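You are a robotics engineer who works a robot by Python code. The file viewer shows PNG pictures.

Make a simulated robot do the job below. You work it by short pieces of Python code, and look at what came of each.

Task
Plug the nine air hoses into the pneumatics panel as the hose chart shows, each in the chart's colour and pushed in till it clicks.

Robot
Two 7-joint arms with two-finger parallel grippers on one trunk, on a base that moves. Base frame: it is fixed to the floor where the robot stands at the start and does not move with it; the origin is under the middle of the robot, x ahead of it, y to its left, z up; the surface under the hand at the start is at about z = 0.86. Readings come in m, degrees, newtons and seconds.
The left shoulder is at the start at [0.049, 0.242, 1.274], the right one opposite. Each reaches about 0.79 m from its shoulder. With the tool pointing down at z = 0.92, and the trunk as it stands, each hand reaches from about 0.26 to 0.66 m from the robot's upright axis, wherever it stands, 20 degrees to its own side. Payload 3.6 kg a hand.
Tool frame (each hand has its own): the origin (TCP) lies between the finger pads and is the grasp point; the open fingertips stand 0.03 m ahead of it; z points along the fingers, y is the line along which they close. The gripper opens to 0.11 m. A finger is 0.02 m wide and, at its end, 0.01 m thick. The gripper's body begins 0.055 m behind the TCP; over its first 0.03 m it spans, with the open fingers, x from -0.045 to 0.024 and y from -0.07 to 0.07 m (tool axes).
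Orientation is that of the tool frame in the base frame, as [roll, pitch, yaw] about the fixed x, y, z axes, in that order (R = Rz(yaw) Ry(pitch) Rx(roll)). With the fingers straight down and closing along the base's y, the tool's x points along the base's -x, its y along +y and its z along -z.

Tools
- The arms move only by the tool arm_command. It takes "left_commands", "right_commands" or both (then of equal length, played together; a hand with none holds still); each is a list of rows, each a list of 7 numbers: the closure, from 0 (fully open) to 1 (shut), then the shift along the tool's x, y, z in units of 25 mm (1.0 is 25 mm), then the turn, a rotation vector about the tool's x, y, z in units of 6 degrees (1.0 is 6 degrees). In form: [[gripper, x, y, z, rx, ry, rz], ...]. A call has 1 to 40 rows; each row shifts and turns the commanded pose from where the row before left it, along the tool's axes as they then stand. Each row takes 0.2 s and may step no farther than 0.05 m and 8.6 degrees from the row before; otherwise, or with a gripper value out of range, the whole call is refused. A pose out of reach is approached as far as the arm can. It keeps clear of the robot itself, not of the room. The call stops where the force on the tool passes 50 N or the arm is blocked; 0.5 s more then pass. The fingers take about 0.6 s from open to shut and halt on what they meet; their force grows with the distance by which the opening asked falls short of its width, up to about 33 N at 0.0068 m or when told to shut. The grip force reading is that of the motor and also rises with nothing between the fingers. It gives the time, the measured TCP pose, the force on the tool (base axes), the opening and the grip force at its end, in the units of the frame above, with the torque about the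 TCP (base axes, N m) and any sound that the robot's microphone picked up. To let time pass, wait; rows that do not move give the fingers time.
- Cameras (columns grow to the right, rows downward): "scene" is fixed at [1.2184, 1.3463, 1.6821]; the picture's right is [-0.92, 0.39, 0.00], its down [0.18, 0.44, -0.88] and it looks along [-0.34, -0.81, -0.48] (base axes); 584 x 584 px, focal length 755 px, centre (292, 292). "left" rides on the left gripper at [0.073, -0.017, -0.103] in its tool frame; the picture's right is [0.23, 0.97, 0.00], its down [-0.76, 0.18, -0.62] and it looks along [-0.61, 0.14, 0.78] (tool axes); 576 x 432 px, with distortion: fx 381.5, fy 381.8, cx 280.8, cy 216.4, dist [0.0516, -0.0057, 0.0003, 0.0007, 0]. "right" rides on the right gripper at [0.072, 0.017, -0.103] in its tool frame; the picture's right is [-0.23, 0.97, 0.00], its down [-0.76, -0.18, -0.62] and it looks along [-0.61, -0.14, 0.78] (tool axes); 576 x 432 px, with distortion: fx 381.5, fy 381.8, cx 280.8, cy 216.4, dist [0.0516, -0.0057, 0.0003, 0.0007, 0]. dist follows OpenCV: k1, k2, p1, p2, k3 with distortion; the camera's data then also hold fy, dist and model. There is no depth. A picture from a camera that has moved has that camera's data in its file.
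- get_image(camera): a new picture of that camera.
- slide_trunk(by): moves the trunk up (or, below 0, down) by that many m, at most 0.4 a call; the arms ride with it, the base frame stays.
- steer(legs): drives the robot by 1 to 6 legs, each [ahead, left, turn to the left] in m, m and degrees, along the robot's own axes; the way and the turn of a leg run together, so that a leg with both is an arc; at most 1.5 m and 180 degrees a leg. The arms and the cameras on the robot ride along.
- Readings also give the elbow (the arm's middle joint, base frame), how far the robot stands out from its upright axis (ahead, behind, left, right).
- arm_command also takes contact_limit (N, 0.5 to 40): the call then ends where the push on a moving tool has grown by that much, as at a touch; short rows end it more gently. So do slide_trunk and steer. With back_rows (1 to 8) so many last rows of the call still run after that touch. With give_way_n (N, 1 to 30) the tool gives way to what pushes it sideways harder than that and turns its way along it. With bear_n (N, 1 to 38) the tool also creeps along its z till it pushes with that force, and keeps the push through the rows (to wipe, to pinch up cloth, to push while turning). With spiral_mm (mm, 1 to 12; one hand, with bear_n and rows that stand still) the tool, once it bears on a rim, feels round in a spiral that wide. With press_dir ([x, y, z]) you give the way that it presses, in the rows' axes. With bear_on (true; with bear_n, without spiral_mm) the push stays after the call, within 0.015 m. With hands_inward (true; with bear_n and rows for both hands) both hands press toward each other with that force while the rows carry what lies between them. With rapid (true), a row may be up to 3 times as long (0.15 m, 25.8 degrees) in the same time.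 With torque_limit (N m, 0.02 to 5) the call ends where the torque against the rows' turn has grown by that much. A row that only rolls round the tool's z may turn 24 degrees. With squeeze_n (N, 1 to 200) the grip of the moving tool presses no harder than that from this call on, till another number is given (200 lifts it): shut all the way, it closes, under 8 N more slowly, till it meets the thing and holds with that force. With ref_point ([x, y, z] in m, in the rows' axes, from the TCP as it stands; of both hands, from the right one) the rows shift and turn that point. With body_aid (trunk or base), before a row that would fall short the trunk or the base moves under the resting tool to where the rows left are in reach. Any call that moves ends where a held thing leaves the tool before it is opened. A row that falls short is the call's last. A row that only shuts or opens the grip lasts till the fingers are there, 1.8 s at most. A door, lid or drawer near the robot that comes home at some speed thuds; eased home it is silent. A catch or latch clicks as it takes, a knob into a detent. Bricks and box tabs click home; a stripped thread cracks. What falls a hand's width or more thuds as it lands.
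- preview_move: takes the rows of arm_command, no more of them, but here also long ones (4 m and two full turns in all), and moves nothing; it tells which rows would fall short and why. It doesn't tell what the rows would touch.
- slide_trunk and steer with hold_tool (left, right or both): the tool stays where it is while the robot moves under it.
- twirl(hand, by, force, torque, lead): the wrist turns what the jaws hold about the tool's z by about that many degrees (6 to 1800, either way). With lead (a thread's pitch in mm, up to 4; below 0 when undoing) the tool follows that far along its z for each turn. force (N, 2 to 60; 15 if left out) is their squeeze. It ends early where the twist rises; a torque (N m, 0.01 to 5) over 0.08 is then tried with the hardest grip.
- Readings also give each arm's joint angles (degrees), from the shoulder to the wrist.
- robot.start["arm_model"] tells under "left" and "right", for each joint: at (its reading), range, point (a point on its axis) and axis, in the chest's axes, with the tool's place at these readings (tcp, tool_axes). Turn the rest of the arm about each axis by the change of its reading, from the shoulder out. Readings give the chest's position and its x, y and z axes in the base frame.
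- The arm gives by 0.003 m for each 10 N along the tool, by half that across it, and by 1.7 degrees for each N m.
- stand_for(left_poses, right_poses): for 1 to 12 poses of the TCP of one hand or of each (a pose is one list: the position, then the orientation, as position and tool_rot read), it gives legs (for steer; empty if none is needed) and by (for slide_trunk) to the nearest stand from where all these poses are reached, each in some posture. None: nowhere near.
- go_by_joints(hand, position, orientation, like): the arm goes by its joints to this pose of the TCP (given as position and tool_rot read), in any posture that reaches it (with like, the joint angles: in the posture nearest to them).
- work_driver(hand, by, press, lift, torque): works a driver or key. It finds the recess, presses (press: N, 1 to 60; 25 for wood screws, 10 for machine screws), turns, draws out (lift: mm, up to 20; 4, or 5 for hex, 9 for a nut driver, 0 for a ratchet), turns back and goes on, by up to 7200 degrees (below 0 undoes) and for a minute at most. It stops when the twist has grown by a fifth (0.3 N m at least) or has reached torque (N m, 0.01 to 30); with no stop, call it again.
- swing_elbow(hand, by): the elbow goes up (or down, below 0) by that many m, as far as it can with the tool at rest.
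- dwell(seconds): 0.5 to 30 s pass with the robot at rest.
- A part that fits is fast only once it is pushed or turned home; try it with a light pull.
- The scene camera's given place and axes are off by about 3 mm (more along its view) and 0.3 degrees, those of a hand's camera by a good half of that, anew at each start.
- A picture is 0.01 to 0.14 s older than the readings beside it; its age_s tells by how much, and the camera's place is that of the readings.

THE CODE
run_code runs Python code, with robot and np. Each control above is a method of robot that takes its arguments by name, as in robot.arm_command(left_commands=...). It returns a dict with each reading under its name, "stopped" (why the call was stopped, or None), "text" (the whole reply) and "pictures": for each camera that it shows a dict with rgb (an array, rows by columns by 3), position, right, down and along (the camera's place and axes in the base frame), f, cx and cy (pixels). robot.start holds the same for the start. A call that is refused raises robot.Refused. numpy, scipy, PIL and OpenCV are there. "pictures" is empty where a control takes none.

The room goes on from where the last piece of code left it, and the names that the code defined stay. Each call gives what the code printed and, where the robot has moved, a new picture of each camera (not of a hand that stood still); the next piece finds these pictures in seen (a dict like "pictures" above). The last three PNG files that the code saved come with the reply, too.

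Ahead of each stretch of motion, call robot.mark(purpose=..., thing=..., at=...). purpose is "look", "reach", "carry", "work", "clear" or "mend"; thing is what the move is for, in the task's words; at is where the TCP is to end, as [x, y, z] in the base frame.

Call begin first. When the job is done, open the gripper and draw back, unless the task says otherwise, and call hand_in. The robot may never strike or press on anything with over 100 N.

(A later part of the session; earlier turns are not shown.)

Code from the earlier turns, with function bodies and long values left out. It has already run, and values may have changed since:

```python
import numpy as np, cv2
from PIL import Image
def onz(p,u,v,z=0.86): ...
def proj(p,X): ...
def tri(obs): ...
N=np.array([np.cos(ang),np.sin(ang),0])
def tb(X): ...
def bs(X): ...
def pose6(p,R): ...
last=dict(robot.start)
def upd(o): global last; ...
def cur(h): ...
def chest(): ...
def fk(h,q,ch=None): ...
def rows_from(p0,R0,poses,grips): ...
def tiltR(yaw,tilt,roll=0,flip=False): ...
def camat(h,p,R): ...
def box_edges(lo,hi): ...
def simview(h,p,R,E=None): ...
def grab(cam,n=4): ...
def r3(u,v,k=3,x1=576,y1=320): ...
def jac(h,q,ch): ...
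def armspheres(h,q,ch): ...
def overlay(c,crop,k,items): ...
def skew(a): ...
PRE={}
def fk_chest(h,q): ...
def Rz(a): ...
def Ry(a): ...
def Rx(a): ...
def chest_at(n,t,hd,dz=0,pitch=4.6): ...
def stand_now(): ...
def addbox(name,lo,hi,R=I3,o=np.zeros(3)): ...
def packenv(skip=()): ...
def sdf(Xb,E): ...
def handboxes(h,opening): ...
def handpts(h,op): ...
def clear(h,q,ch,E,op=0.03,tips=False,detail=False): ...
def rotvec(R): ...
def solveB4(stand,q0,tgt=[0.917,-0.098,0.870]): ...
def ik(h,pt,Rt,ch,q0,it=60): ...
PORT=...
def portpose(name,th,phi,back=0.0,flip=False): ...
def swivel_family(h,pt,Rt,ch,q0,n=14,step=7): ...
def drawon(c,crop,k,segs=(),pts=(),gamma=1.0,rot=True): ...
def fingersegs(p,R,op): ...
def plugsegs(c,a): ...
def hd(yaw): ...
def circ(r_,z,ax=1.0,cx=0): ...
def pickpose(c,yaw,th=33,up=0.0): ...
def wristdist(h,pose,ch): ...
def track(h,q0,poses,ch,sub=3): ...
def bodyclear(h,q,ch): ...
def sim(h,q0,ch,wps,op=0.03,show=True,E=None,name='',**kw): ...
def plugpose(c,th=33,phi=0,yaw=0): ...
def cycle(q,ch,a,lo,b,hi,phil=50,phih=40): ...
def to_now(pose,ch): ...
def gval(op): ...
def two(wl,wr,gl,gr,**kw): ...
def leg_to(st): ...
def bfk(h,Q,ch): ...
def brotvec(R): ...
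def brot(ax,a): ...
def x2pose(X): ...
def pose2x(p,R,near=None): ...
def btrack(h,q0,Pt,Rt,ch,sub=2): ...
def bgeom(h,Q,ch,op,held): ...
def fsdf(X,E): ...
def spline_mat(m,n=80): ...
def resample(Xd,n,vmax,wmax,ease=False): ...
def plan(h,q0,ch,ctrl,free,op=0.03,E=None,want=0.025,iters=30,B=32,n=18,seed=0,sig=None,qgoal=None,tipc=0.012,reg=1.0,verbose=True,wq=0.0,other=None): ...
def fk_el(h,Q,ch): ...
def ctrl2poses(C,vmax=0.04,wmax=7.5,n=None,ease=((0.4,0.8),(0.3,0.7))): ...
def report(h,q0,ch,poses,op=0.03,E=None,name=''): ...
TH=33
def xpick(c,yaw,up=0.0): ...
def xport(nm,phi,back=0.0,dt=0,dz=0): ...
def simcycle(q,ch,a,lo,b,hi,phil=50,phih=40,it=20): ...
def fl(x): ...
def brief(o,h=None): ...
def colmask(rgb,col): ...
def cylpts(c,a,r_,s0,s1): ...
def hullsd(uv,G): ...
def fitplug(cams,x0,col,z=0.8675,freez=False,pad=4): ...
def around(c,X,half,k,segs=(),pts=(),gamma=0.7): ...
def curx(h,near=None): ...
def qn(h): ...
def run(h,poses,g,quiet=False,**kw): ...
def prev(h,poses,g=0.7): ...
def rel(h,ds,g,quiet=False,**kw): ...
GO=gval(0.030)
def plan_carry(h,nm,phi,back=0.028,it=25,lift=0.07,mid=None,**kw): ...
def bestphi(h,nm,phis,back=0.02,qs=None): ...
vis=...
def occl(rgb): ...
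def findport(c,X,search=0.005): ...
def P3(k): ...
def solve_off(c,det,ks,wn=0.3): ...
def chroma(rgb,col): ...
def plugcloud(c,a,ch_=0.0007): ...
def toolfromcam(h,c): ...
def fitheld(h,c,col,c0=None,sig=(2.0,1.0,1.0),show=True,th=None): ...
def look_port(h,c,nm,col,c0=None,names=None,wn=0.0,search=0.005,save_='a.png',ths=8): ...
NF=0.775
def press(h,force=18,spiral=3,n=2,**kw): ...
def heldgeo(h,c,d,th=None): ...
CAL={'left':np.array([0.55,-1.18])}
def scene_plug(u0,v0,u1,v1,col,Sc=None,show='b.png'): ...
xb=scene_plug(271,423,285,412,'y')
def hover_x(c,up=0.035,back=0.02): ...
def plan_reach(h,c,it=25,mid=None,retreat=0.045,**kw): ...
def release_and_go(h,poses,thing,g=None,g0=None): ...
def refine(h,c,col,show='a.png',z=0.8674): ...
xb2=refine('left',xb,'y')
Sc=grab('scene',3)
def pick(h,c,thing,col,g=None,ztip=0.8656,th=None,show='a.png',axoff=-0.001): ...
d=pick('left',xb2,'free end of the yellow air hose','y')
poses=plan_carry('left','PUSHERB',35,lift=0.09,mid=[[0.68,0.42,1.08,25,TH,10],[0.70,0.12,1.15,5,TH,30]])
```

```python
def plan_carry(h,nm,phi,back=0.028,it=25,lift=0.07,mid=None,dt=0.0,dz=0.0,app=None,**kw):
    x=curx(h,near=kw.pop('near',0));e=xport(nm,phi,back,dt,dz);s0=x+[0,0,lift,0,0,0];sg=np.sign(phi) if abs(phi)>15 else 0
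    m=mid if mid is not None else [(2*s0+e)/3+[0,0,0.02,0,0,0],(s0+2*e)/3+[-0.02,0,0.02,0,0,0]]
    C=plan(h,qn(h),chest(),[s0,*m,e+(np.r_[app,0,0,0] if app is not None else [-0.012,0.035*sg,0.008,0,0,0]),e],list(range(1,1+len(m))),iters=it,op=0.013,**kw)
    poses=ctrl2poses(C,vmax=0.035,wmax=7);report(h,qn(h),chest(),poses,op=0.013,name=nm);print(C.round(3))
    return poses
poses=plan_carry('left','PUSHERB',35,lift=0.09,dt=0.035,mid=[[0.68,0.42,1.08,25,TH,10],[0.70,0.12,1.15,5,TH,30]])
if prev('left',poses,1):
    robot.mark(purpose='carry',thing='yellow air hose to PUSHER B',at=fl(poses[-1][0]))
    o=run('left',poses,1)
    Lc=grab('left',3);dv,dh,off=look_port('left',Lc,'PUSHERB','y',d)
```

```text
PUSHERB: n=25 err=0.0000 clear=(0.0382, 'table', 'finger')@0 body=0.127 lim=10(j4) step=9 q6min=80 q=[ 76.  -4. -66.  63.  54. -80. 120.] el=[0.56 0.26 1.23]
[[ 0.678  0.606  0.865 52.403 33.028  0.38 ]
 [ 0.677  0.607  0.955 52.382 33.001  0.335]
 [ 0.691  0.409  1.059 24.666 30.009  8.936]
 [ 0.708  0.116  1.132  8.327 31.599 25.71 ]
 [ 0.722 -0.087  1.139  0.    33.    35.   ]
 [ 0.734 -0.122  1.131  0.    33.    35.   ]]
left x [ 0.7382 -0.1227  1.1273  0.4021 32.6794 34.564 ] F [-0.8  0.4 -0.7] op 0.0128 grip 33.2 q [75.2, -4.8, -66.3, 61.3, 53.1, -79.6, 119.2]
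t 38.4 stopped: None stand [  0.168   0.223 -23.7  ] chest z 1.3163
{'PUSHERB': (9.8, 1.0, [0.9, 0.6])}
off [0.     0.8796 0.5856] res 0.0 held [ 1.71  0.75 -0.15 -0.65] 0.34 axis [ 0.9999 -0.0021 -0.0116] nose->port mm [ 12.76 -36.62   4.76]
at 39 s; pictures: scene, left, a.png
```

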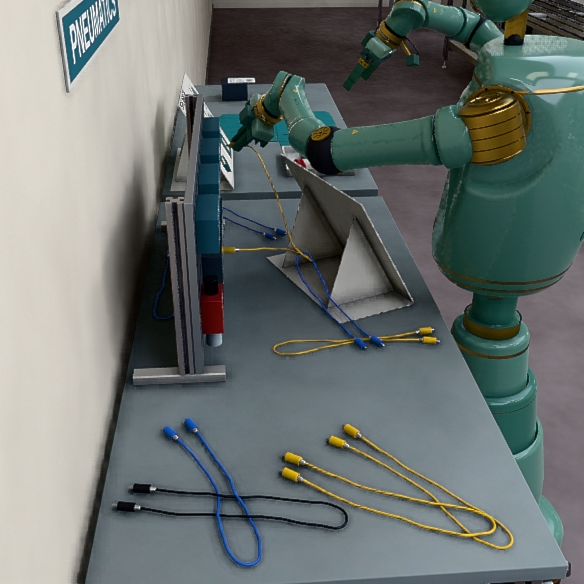

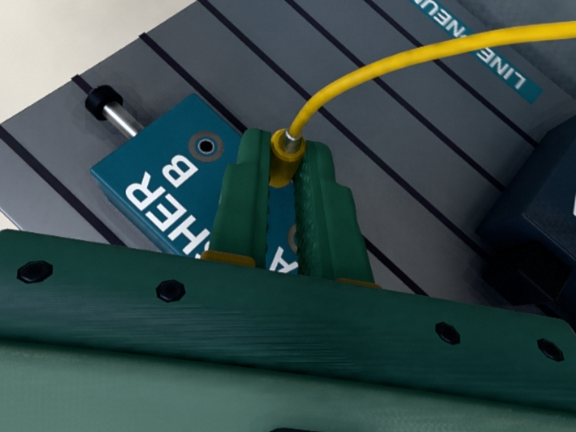

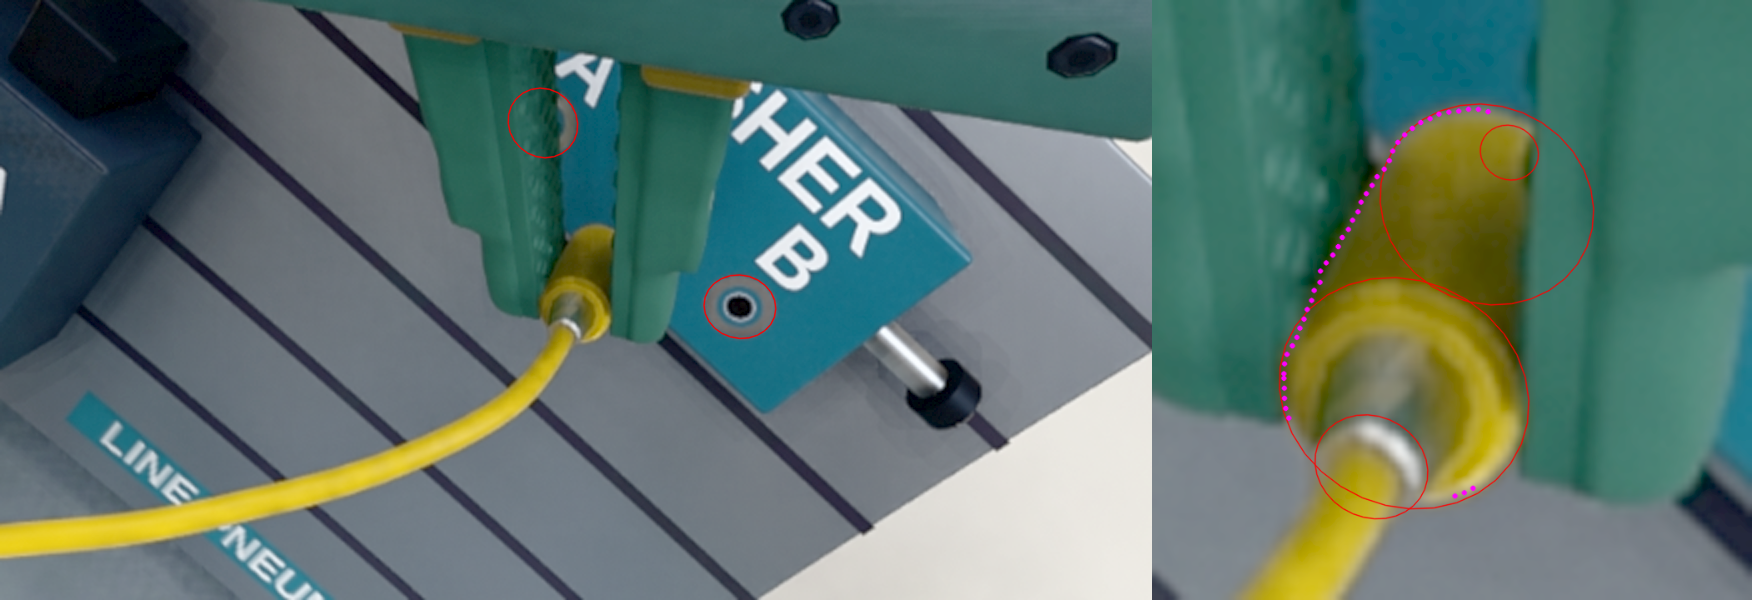

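```python
Sc=grab('scene',4);Image.fromarray(drawon(Sc,(200,130,460,380),6,gamma=0.75,rot=False)).save('b.png')
```

```text
at 39 s; pictures: b.png
```

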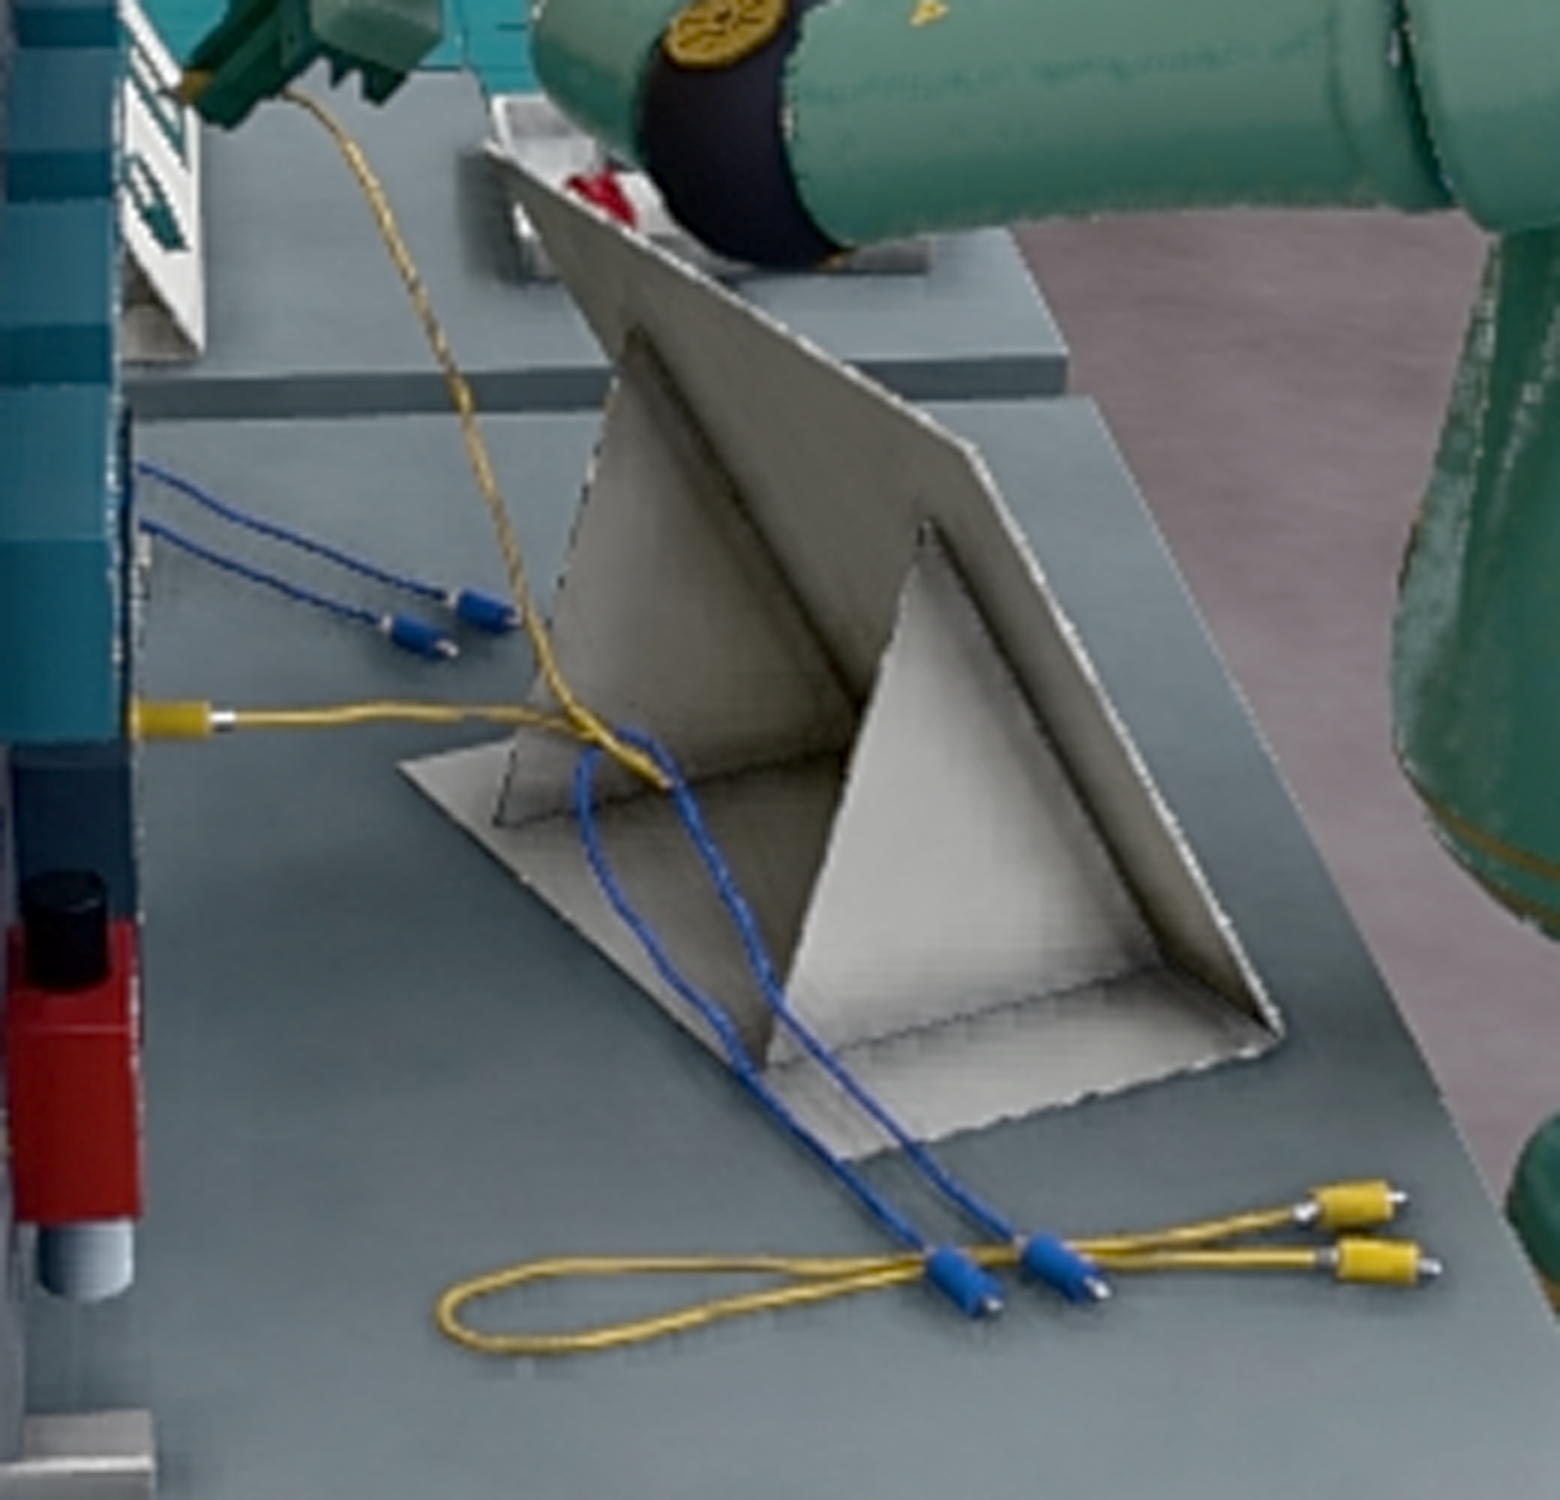

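```python
def feed(h,dv,label,stop=-0.0015,th=None):
    th=TH if th is None else th
    up=np.array([-np.sin(np.radians(th)),0,-np.cos(np.radians(th))])
    R=cur(h)[1];mv=dv-tb(R@(np.array([0,CAL[h][0],0])+up*CAL[h][1]))*1e-3;lat=np.array([0,mv[1],mv[2]]);Ln=mv[0]-stop
    k=max(2,int(np.ceil(np.linalg.norm(lat)/0.012)));w=np.linspace(2,1,k);w/=w.sum();pre=max(0,Ln-0.0065)
    ds=[lat*f+[pre/k,0,0] for f in w]
    robot.mark(purpose='work',thing=label,at=fl(cur(h)[0]+bs(mv+[0.007,0,0])))
    rest=Ln-pre;ds+=[np.array([rest/3,0,0])]*3
    return rel(h,ds,1)
def seatcheck(h,nm,d,col,names=None,th=None,save_='a.png',search=0.004):
    c=grab(h,3);det={}
    for k in (names or vis(c)):
        uv=proj(c,bs(P3(k)))[0]
        if not(5<uv[0]<571 and 5<uv[1]<300) or k==nm: continue
        r_=findport(c,P3(k),search)
        if r_[2]>0.45 and r_[1]>3*r_[2]**2: det[k]=r_
    cc,a=heldgeo(h,c,d,th);off=np.zeros(3)
    if det: off,res=solve_off(c,det,list(det),0.05 if len(det)>1 else 5)
    print({k:(round(v[1],1).item(),round(v[2],2).item()) for k,v in det.items()},'off',(off*1e3).round(1),'nose->port mm',((P3(nm)+off-tb(cc+a*0.022))*1e3).round(2),'axis',tb(a).round(3))
    sgs=[[bs(P3(k)+off+[0,0.0085*np.cos(t),0.0085*np.sin(t)]) for t in np.linspace(0,2*np.pi,25)] for k in vis(c)]
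    if save_: Image.fromarray(np.hstack([drawon(c,(0,0,576,300),2,sgs,gamma=0.6),cv2.resize(around(c,cc,45,8,plugsegs(cc,a)+sgs,gamma=0.5),(600,600))])).save(save_)
    return P3(nm)+off-tb(cc+a*0.022)
PORT['PUSHERB']=(PORT['PUSHERB'][0]+0.0009,1.1316);PORT['PUSHERA']=(PORT['PUSHERA'][0]+0.0009,1.1316)
o=feed('left',dv,'yellow air hose into PUSHER B')
seatcheck('left','PUSHERB',dh,'y')
```

```text
left x [ 0.7507 -0.1596  1.1332  0.6317 32.451  34.6322] F [-1.1  1.2 -3.5] op 0.0128 grip 32.5 q [80.3, -15.3, -65.2, 39.7, 52.8, -69.6, 109.5]
t 40.3 stopped: None stand [  0.168   0.223 -23.7  ] chest z 1.3163
{'PUSHERA': (14.3, 0.49)} off [-0.  -1.  -0.3] nose->port mm [-0.45  0.12 -0.95] axis [ 1.    -0.001 -0.019]
at 40 s; pictures: scene, left, a.png
```

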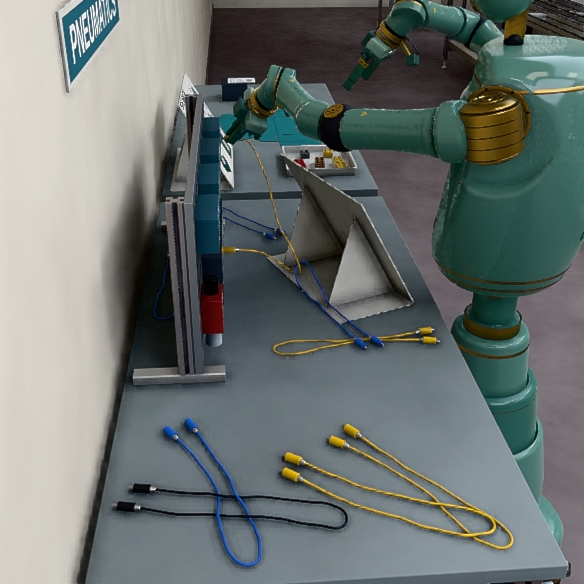

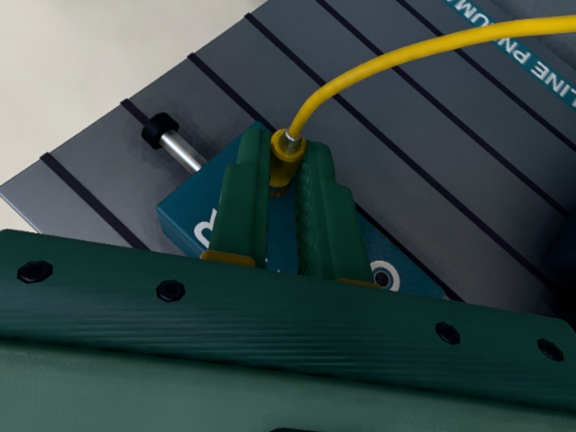

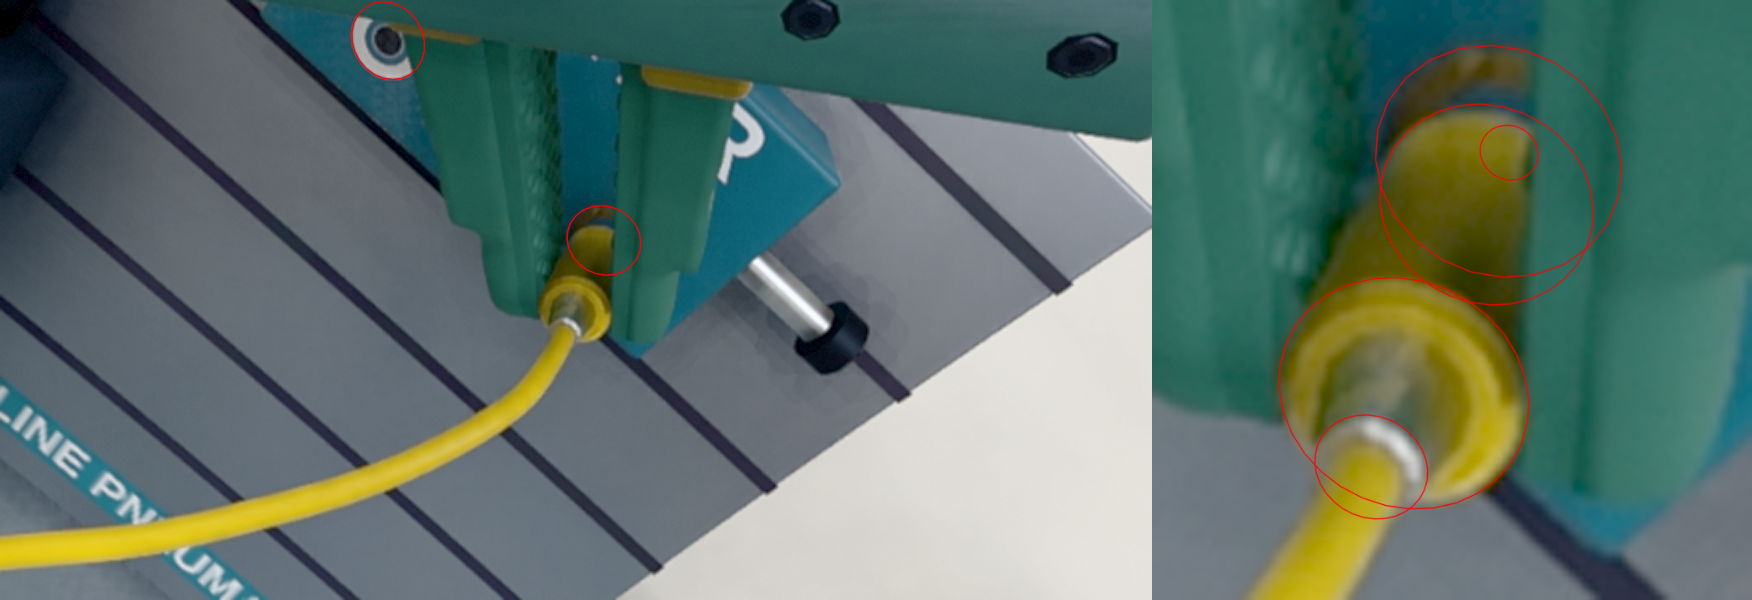

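```python
def push(h,force=18,n=6,shift=(0,0,0),**kw):
    R=cur(h)[1];rows=[[1,*fl(R.T@bs(shift)/0.025),0,0,0]]+[[1,0,0,0,0,0,0]]*(n-1)
    o=upd(robot.arm_command(**{h+'_commands':rows},bear_n=force,press_dir=fl(R.T@N),**kw));brief(o,h);return o
o=push('left',18,6,(0,0,-0.001))
seatcheck('left','PUSHERB',dh,'y')
```

```text
left x [ 0.7595 -0.1585  1.1326  0.8141 31.7327 34.4609] F [-13.3   7.9  -5.3] op 0.0128 grip 32.5 q [81.7, -17.3, -64.2, 33.2, 53.9, -66.3, 104.8]
t 41.8 stopped: None stand [  0.168   0.223 -23.7  ] chest z 1.3169
  >> heard: snap
{'PUSHERA': (19.3, 0.77)} off [-0.  -0.5 -0.5] nose->port mm [-6.71  0.68 -1.82] axis [ 1.    -0.003 -0.026]
at 43 s; pictures: scene, left, a.png
```

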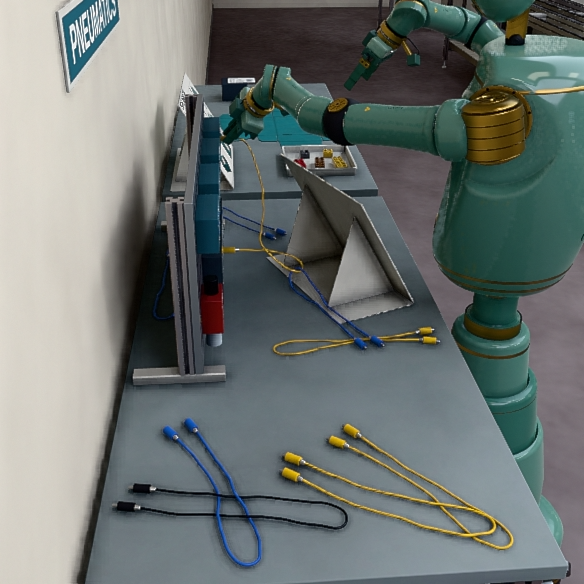

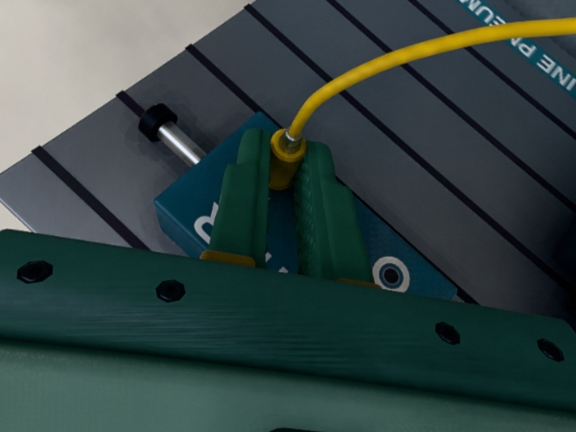

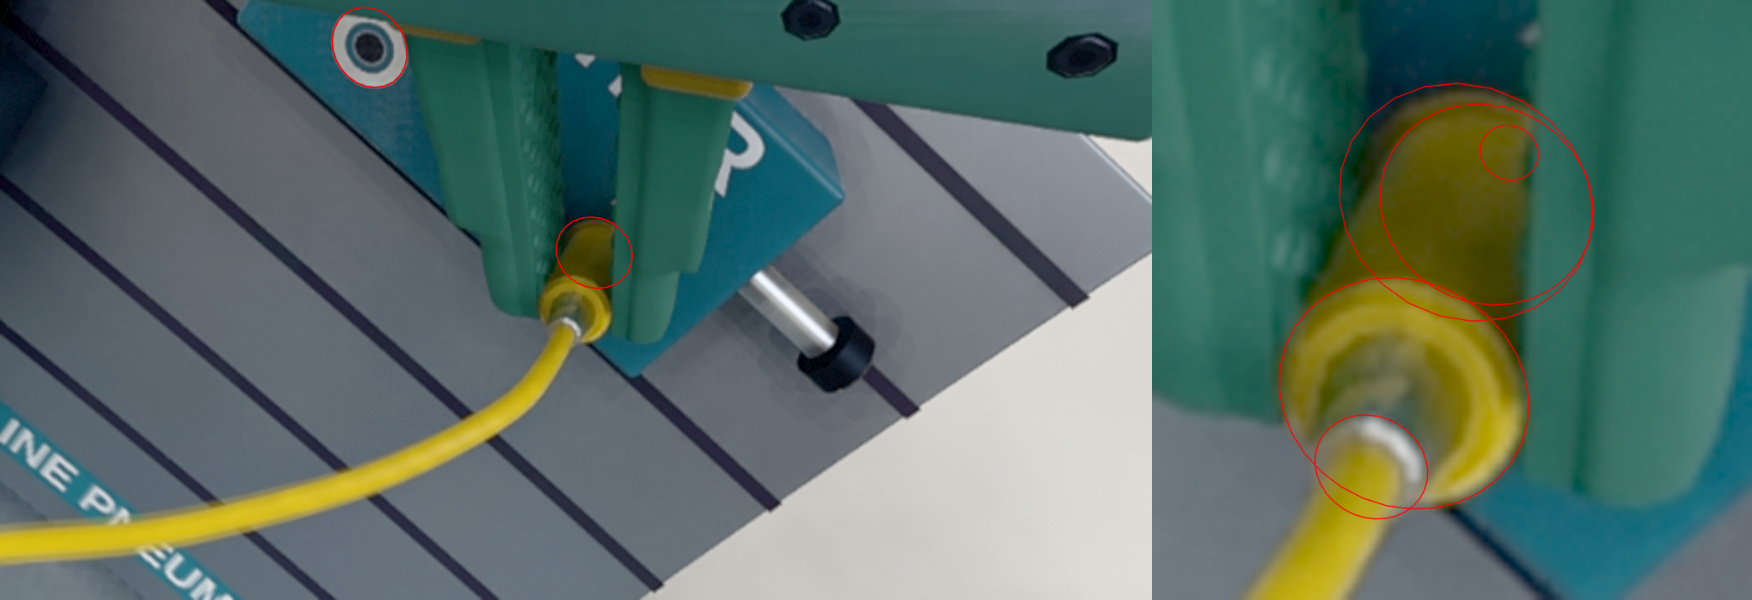

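```python
def tug(h,want=3.5):
    f0=tb(last[h+'_contact_force'])[0]
    return rel(h,[[-0.002,0,0]]*8,1,contact_limit=float(max(2.5,want-f0)))
o=tug('left')
seatcheck('left','PUSHERB',dh,'y')
Sc=grab('scene',4);Image.fromarray(drawon(Sc,(200,130,460,380),6,gamma=0.75,rot=False)).save('b.png')
```

```text
left x [ 0.7495 -0.1576  1.1337  0.2056 32.8683 34.6978] F [ 0.4 -0.1 -0.9] op 0.0128 grip 32.7 q [79.7, -14.8, -64.9, 41.5, 51.8, -70.5, 110.5]
t 45.8 stopped: None stand [  0.168   0.223 -23.7  ] chest z 1.3167
  >> heard: pop
{'PUSHERA': (13.3, 0.48)} off [ 0.  -0.3 -0.1] nose->port mm [ 3.06  0.44 -2.16] axis [ 1.     0.001 -0.01 ]
at 46 s; pictures: scene, left, a.png, b.png
```

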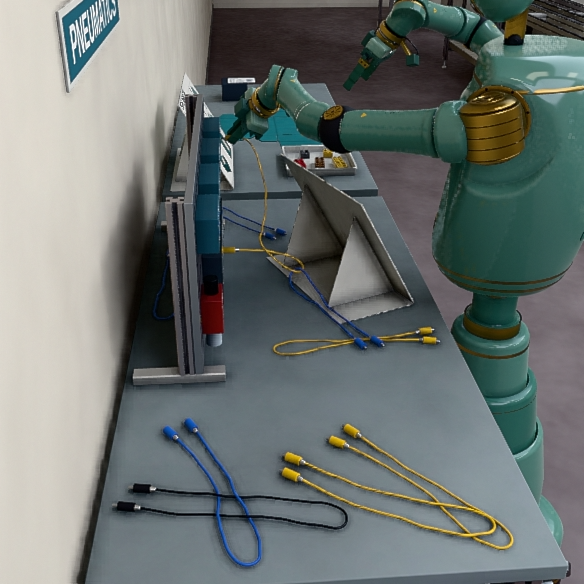

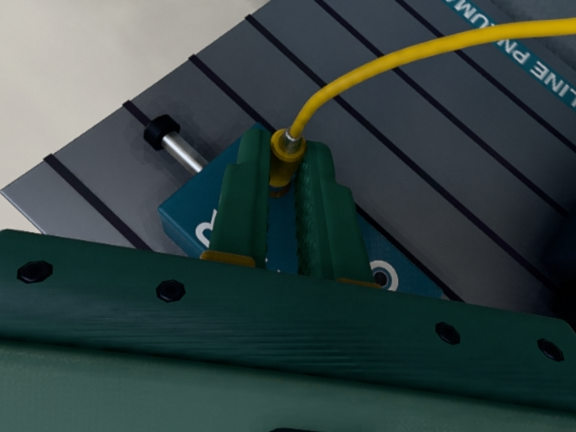

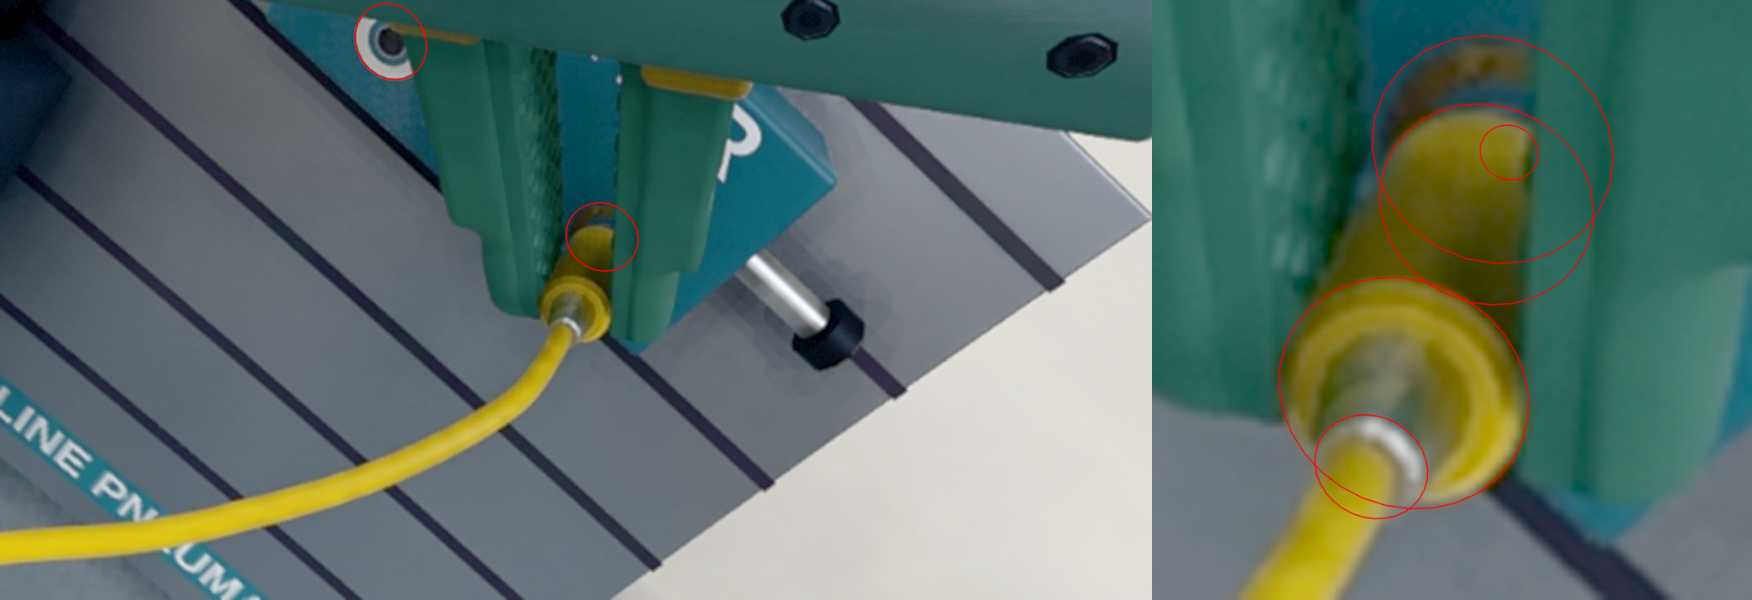

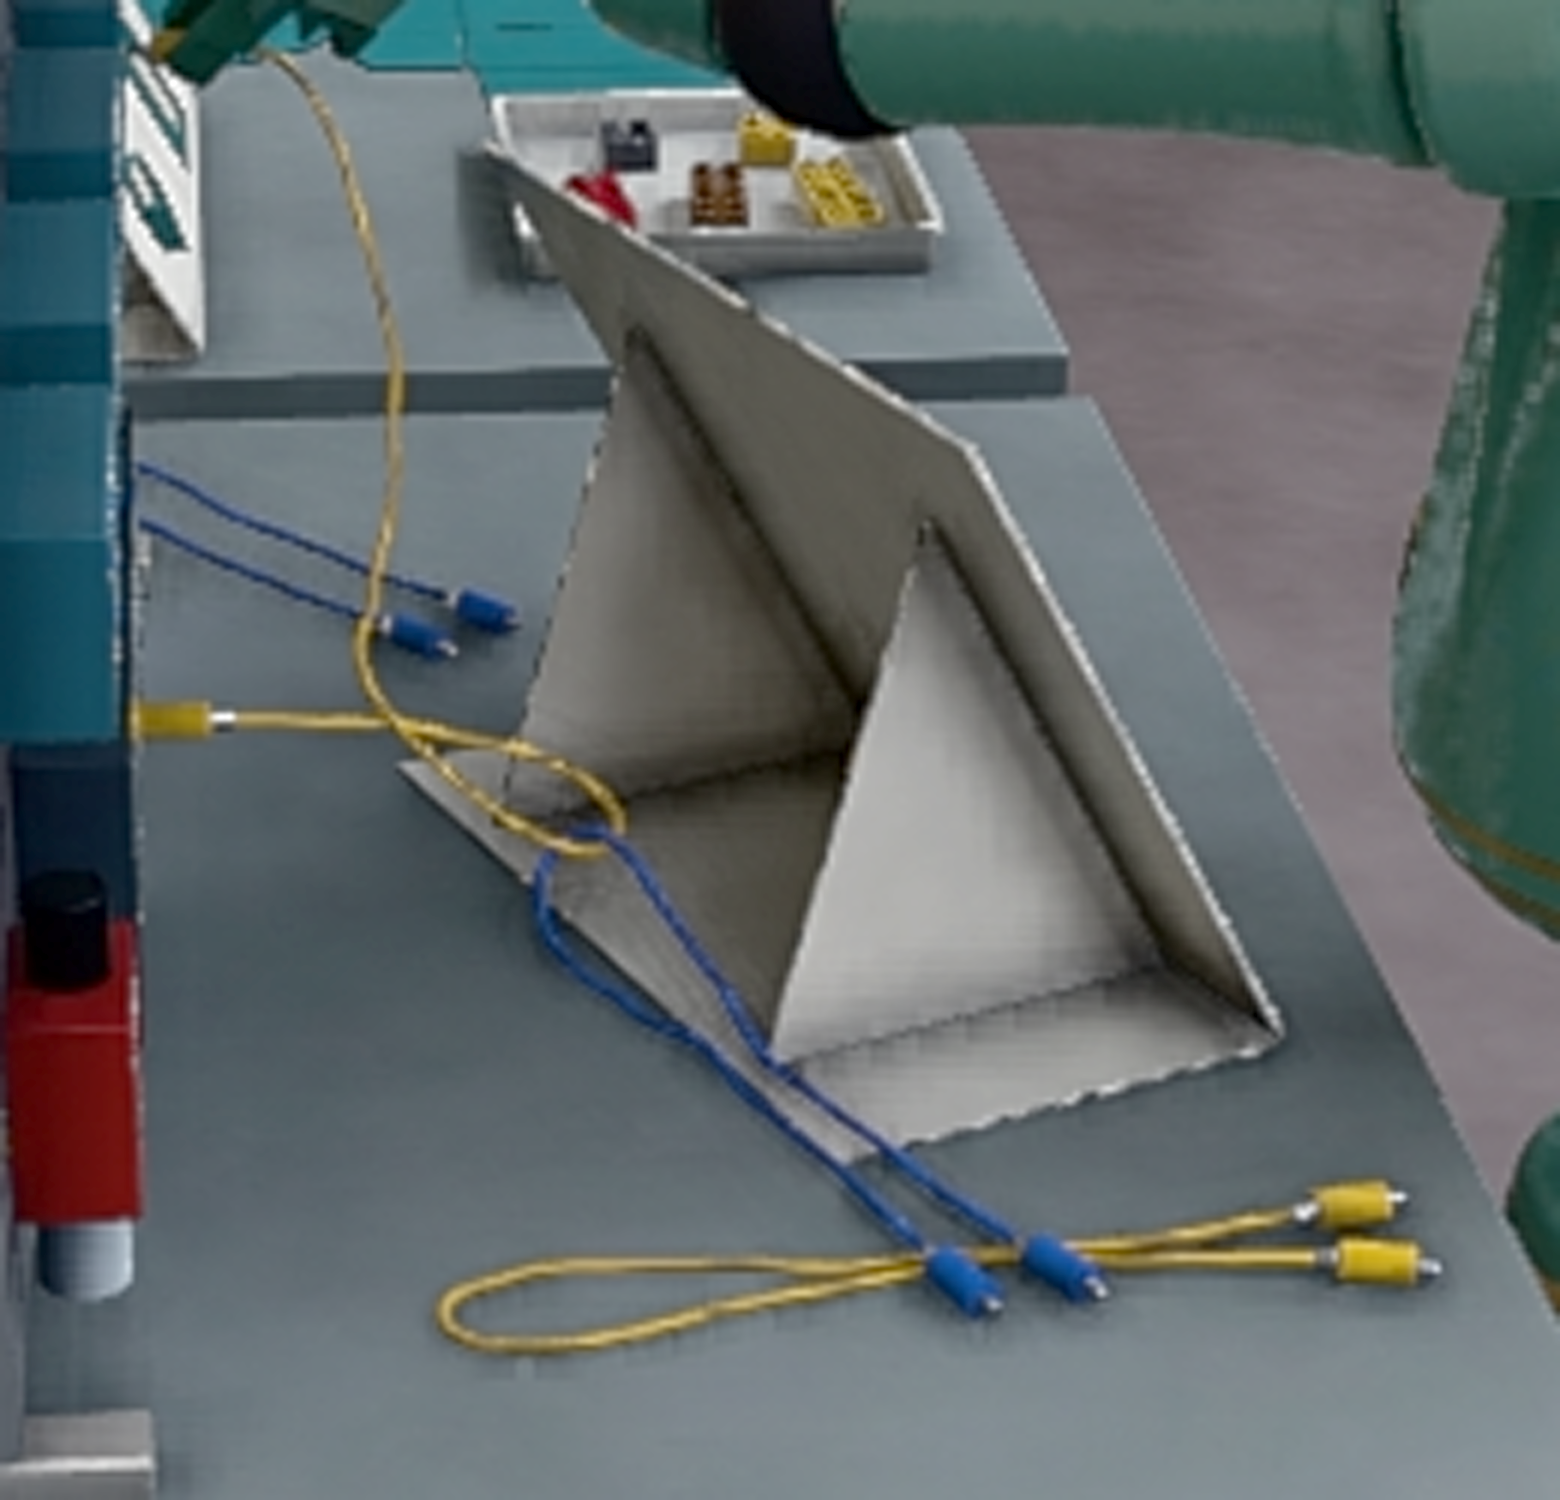

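```python
robot.mark(purpose='mend',thing='yellow air hose into PUSHER B',at=fl(cur('left')[0]+bs([0.01,0,0])))
o=rel('left',[[0.0015,0.0004,-0.0009],[0.002,0,0]],1)
o=push('left',16,6)
seatcheck('left','PUSHERB',dh,'y')
```

```text
left x [ 0.7505 -0.1583  1.1335  0.2665 32.4882 34.7166] F [-3.8  0.6 -1.9] op 0.0128 grip 32.8 q [80.0, -15.2, -64.6, 39.9, 52.2, -69.4, 109.0]
t 46.4 stopped: None stand [  0.168   0.223 -23.7  ] chest z 1.3169
left x [ 0.7587 -0.1581  1.1327  0.3266 32.263  34.4971] F [-7.8  0.5 -2.8] op 0.0128 grip 33.3 q [81.0, -16.4, -63.9, 35.5, 53.0, -67.1, 105.6]
t 47.9 stopped: None stand [  0.168   0.223 -23.7  ] chest z 1.3185
  >> heard: snap
{'PUSHERA': (19.5, 0.73)} off [-0. -1.  1.] nose->port mm [-7.96 -0.07 -0.67] axis [ 1.    -0.006 -0.019]
at 48 s; pictures: scene, left, a.png
```

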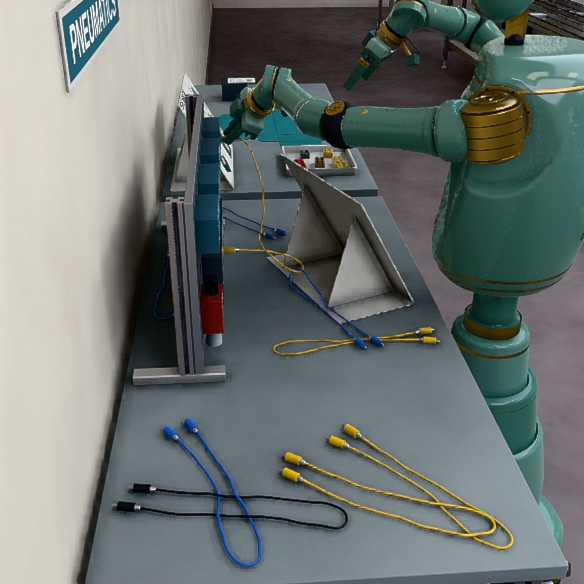

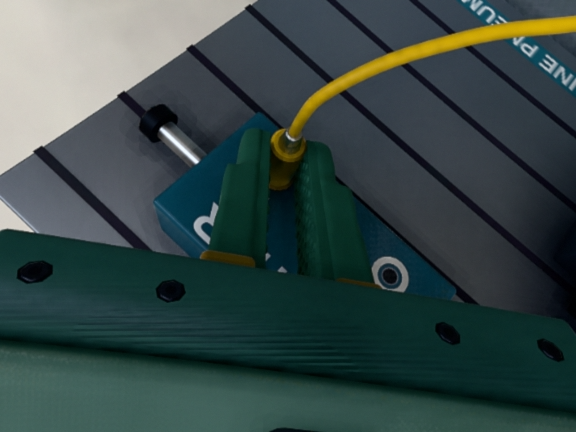

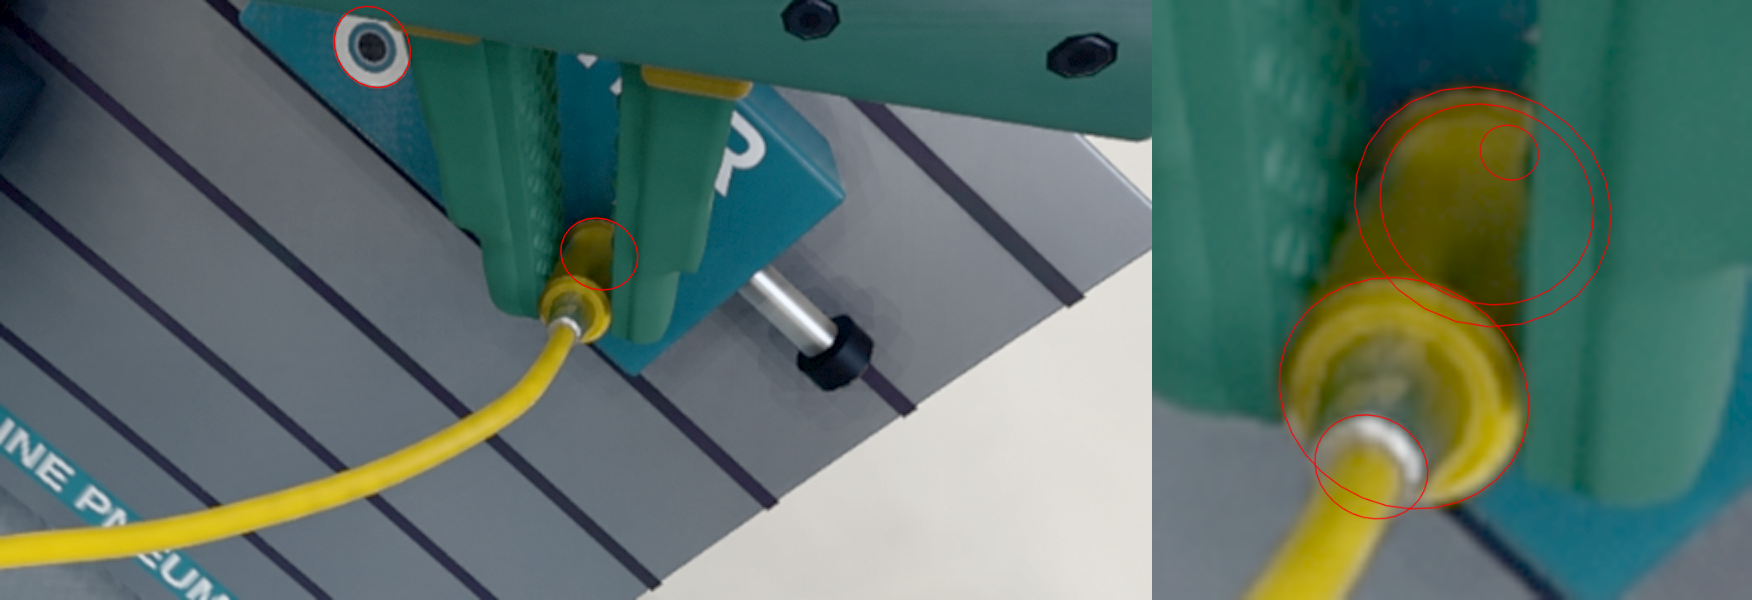

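```python
def tug(h,lim=2.5,n=6):
    return rel(h,[[-0.0012,0,0]]*n,1,contact_limit=lim)
robot.mark(purpose='work',thing='light pull on the plug in PUSHER B',at=fl(cur('left')[0]))
o=tug('left')
seatcheck('left','PUSHERB',dh,'y',save_=None)
```

```text
left x [ 0.7588 -0.1582  1.1326  0.4617 32.2998 34.5816] F [-2.7  1.  -1.2] op 0.0128 grip 33.0 q [80.9, -16.3, -63.9, 36.1, 52.6, -67.6, 106.3]
t 48.7 stopped: stopped in row 2 (left hand): the force on the tool changed by as much as was asked; the commanded pose now lies on the row's line, as far along as the tool got stand [  0.168   0.223 -23.7  ] chest z 1.317
  >> stopped in row 2 (left hand): the force on the tool changed by as much as was asked; the commanded pose now lies on the row's line, as far along as the tool got
{'PUSHERA': (20.6, 0.74)} off [-0. -2. -1.] nose->port mm [-7.61  0.17 -1.31] axis [ 1.    -0.002 -0.02 ]
at 49 s; pictures: scene
```

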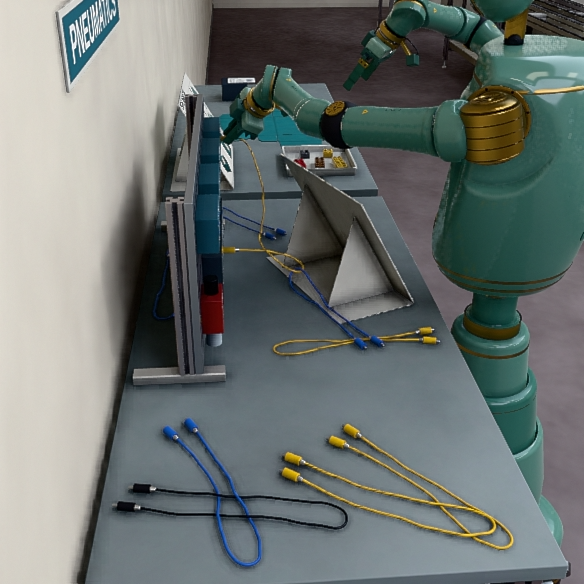

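```python
def tug(h,force=1.5,n=4):
    R=cur(h)[1]
    o=upd(robot.arm_command(**{h+'_commands':[[1,0,0,0,0,0,0]]*n},bear_n=force,press_dir=fl(R.T@(-N))));brief(o,h);return o
o=tug('left')
seatcheck('left','PUSHERB',dh,'y',save_=None)
```

```text
left x [ 0.7588 -0.158   1.1324  0.0759 33.0964 34.6286] F [ 3.8 -1.6 -0.8] op 0.0128 grip 33.3 q [80.4, -15.7, -64.3, 37.8, 51.7, -67.9, 107.3]
t 49.8 stopped: None stand [  0.168   0.223 -23.7  ] chest z 1.3165
{'PUSHERA': (20.1, 0.74)} off [ 0.  -1.1  1.6] nose->port mm [-8.1   0.01 -1.22] axis [ 1.    -0.003 -0.007]
at 50 s; pictures: scene
```

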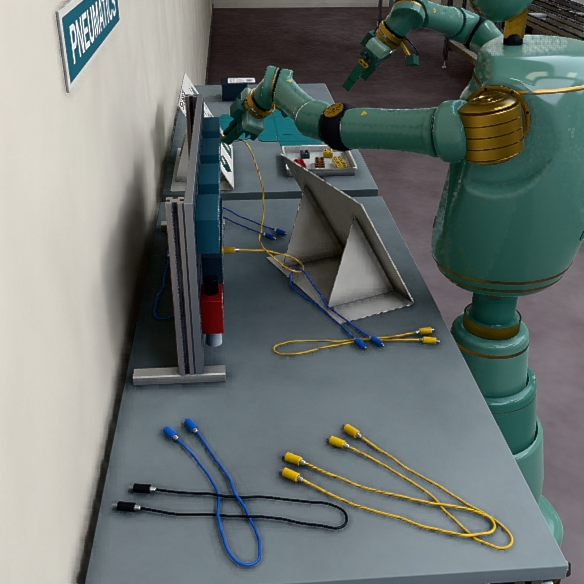

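```python
Sc=grab('scene',4)
def sp(u,v,k=6,x0=200,y0=130): return (x0+(u+.5)/k-.5,y0+(v+.5)/k-.5)
b1=scene_plug(*sp(997,1308),*sp(925,1250),'b',Sc,None);b2=scene_plug(*sp(1104,1294),*sp(1020,1243),'b',Sc,None)
y1a=scene_plug(*sp(1405,1196),*sp(1300,1212),'y',Sc,None);y1b=scene_plug(*sp(1437,1268),*sp(1322,1258),'y',Sc,None)
print(b1,b2,y1a,y1b)
def addplug(nm):
    t,z=PORT[nm];addbox('pl'+nm,[NF-0.036,t-0.007,z-0.007],[NF,t+0.007,z+0.007])
addplug('V3B');addplug('PUSHERB')
def iksearch(h,pose,ch,n=40,seed=0,op=0.03,E=None,top=6):
    rs=np.random.RandomState(seed);rng=PRE[h]['rng'];out=[];E=E or packenv()
    for k in range(n):
        q,e=ik(h,*pose,ch,np.r_[rs.uniform(20,100),rs.uniform(10,90),rs.uniform(-110,-20),rs.uniform(60,120),rs.uniform(-150,150,3)])
        if e<1e-3:
            mg=np.minimum(q-rng[:,0],rng[:,1]-q).min();out.append((min(mg,25)/25*0.03+min(clear(h,q,ch,E,op).min(),0.025)+min(bodyclear(h,q,ch),0.03),q,mg))
    out.sort(key=lambda x:-x[0])
    for s_,q,mg in out[:top]: print('  ',q.round(0),'lim',round(mg),clear(h,q,ch,E,op,detail=True),'body',round(bodyclear(h,q,ch),3),'el',tb(fk(h,q,ch)[2][3]).round(2))
    return [x[1] for x in out]
for b in(b1,b2):
    print(b);iksearch('left',x2pose(xpick(b,b[2])),chest())
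```

```text
[  0.502    0.381  114.5179   0.8674] [  0.4682   0.3762 116.6583   0.8674] [   0.3583    0.3741 -249.8593    0.8674] [  0.3588   0.3758 130.394    0.8674]
[  0.502    0.381  114.5179   0.8674]
   [  69.   43. -113.  110. -139.  108.   -2.] lim 25 (0.0262, 'table', 'finger') body 0.144 el [0.58 0.52 1.2 ]
   [  87.   33. -138.  110. -117.   83.   11.] lim 9 (0.0262, 'table', 'finger') body 0.144 el [0.61 0.46 1.26]
   [  54.   45.  -94.  110. -156.  124.  -15.] lim 8 (0.0262, 'table', 'finger') body 0.144 el [0.55 0.54 1.16]
   [  53.   45.  -93.  110. -157.  125.  -16.] lim 7 (0.0262, 'table', 'finger') body 0.144 el [0.55 0.54 1.16]
   [  50.   45.  -89.  110. -161.  129.  -19.] lim 3 (0.0262, 'table', 'finger') body 0.144 el [0.55 0.54 1.15]
   [  49.   45.  -88.  110. -162.  130.  -20.] lim 2 (0.0262, 'table', 'finger') body 0.144 el [0.54 0.54 1.15]
[  0.4682   0.3762 116.6583   0.8674]
   [  72.   40. -120.  114. -134.  101.   10.] lim 27 (0.0107, 'chart', 'arm3') body 0.114 el [0.59 0.5  1.21]
   [  66.   42. -112.  114. -141.  108.    5.] lim 23 (0.0107, 'chart', 'arm3') body 0.114 el [0.58 0.52 1.19]
   [  86.   31. -139.  114. -117.   81.   20.] lim 8 (0.0107, 'chart', 'arm3') body 0.114 el [0.61 0.45 1.26]
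   [  51.   45.  -94.  114. -157.  125.   -9.] lim 7 (0.0107, 'chart', 'arm3') body 0.114 el [0.55 0.54 1.15]
   [  50.   45.  -93.  114. -158.  126.   -9.] lim 6 (0.0107, 'chart', 'arm3') body 0.114 el [0.55 0.54 1.15]
   [  48.   45.  -90.  114. -161.  129.  -12.] lim 3 (0.0107, 'chart', 'arm3') body 0.114 el [0.54 0.54 1.14]
at 50 s; pictures: none, as the robot has not moved
```

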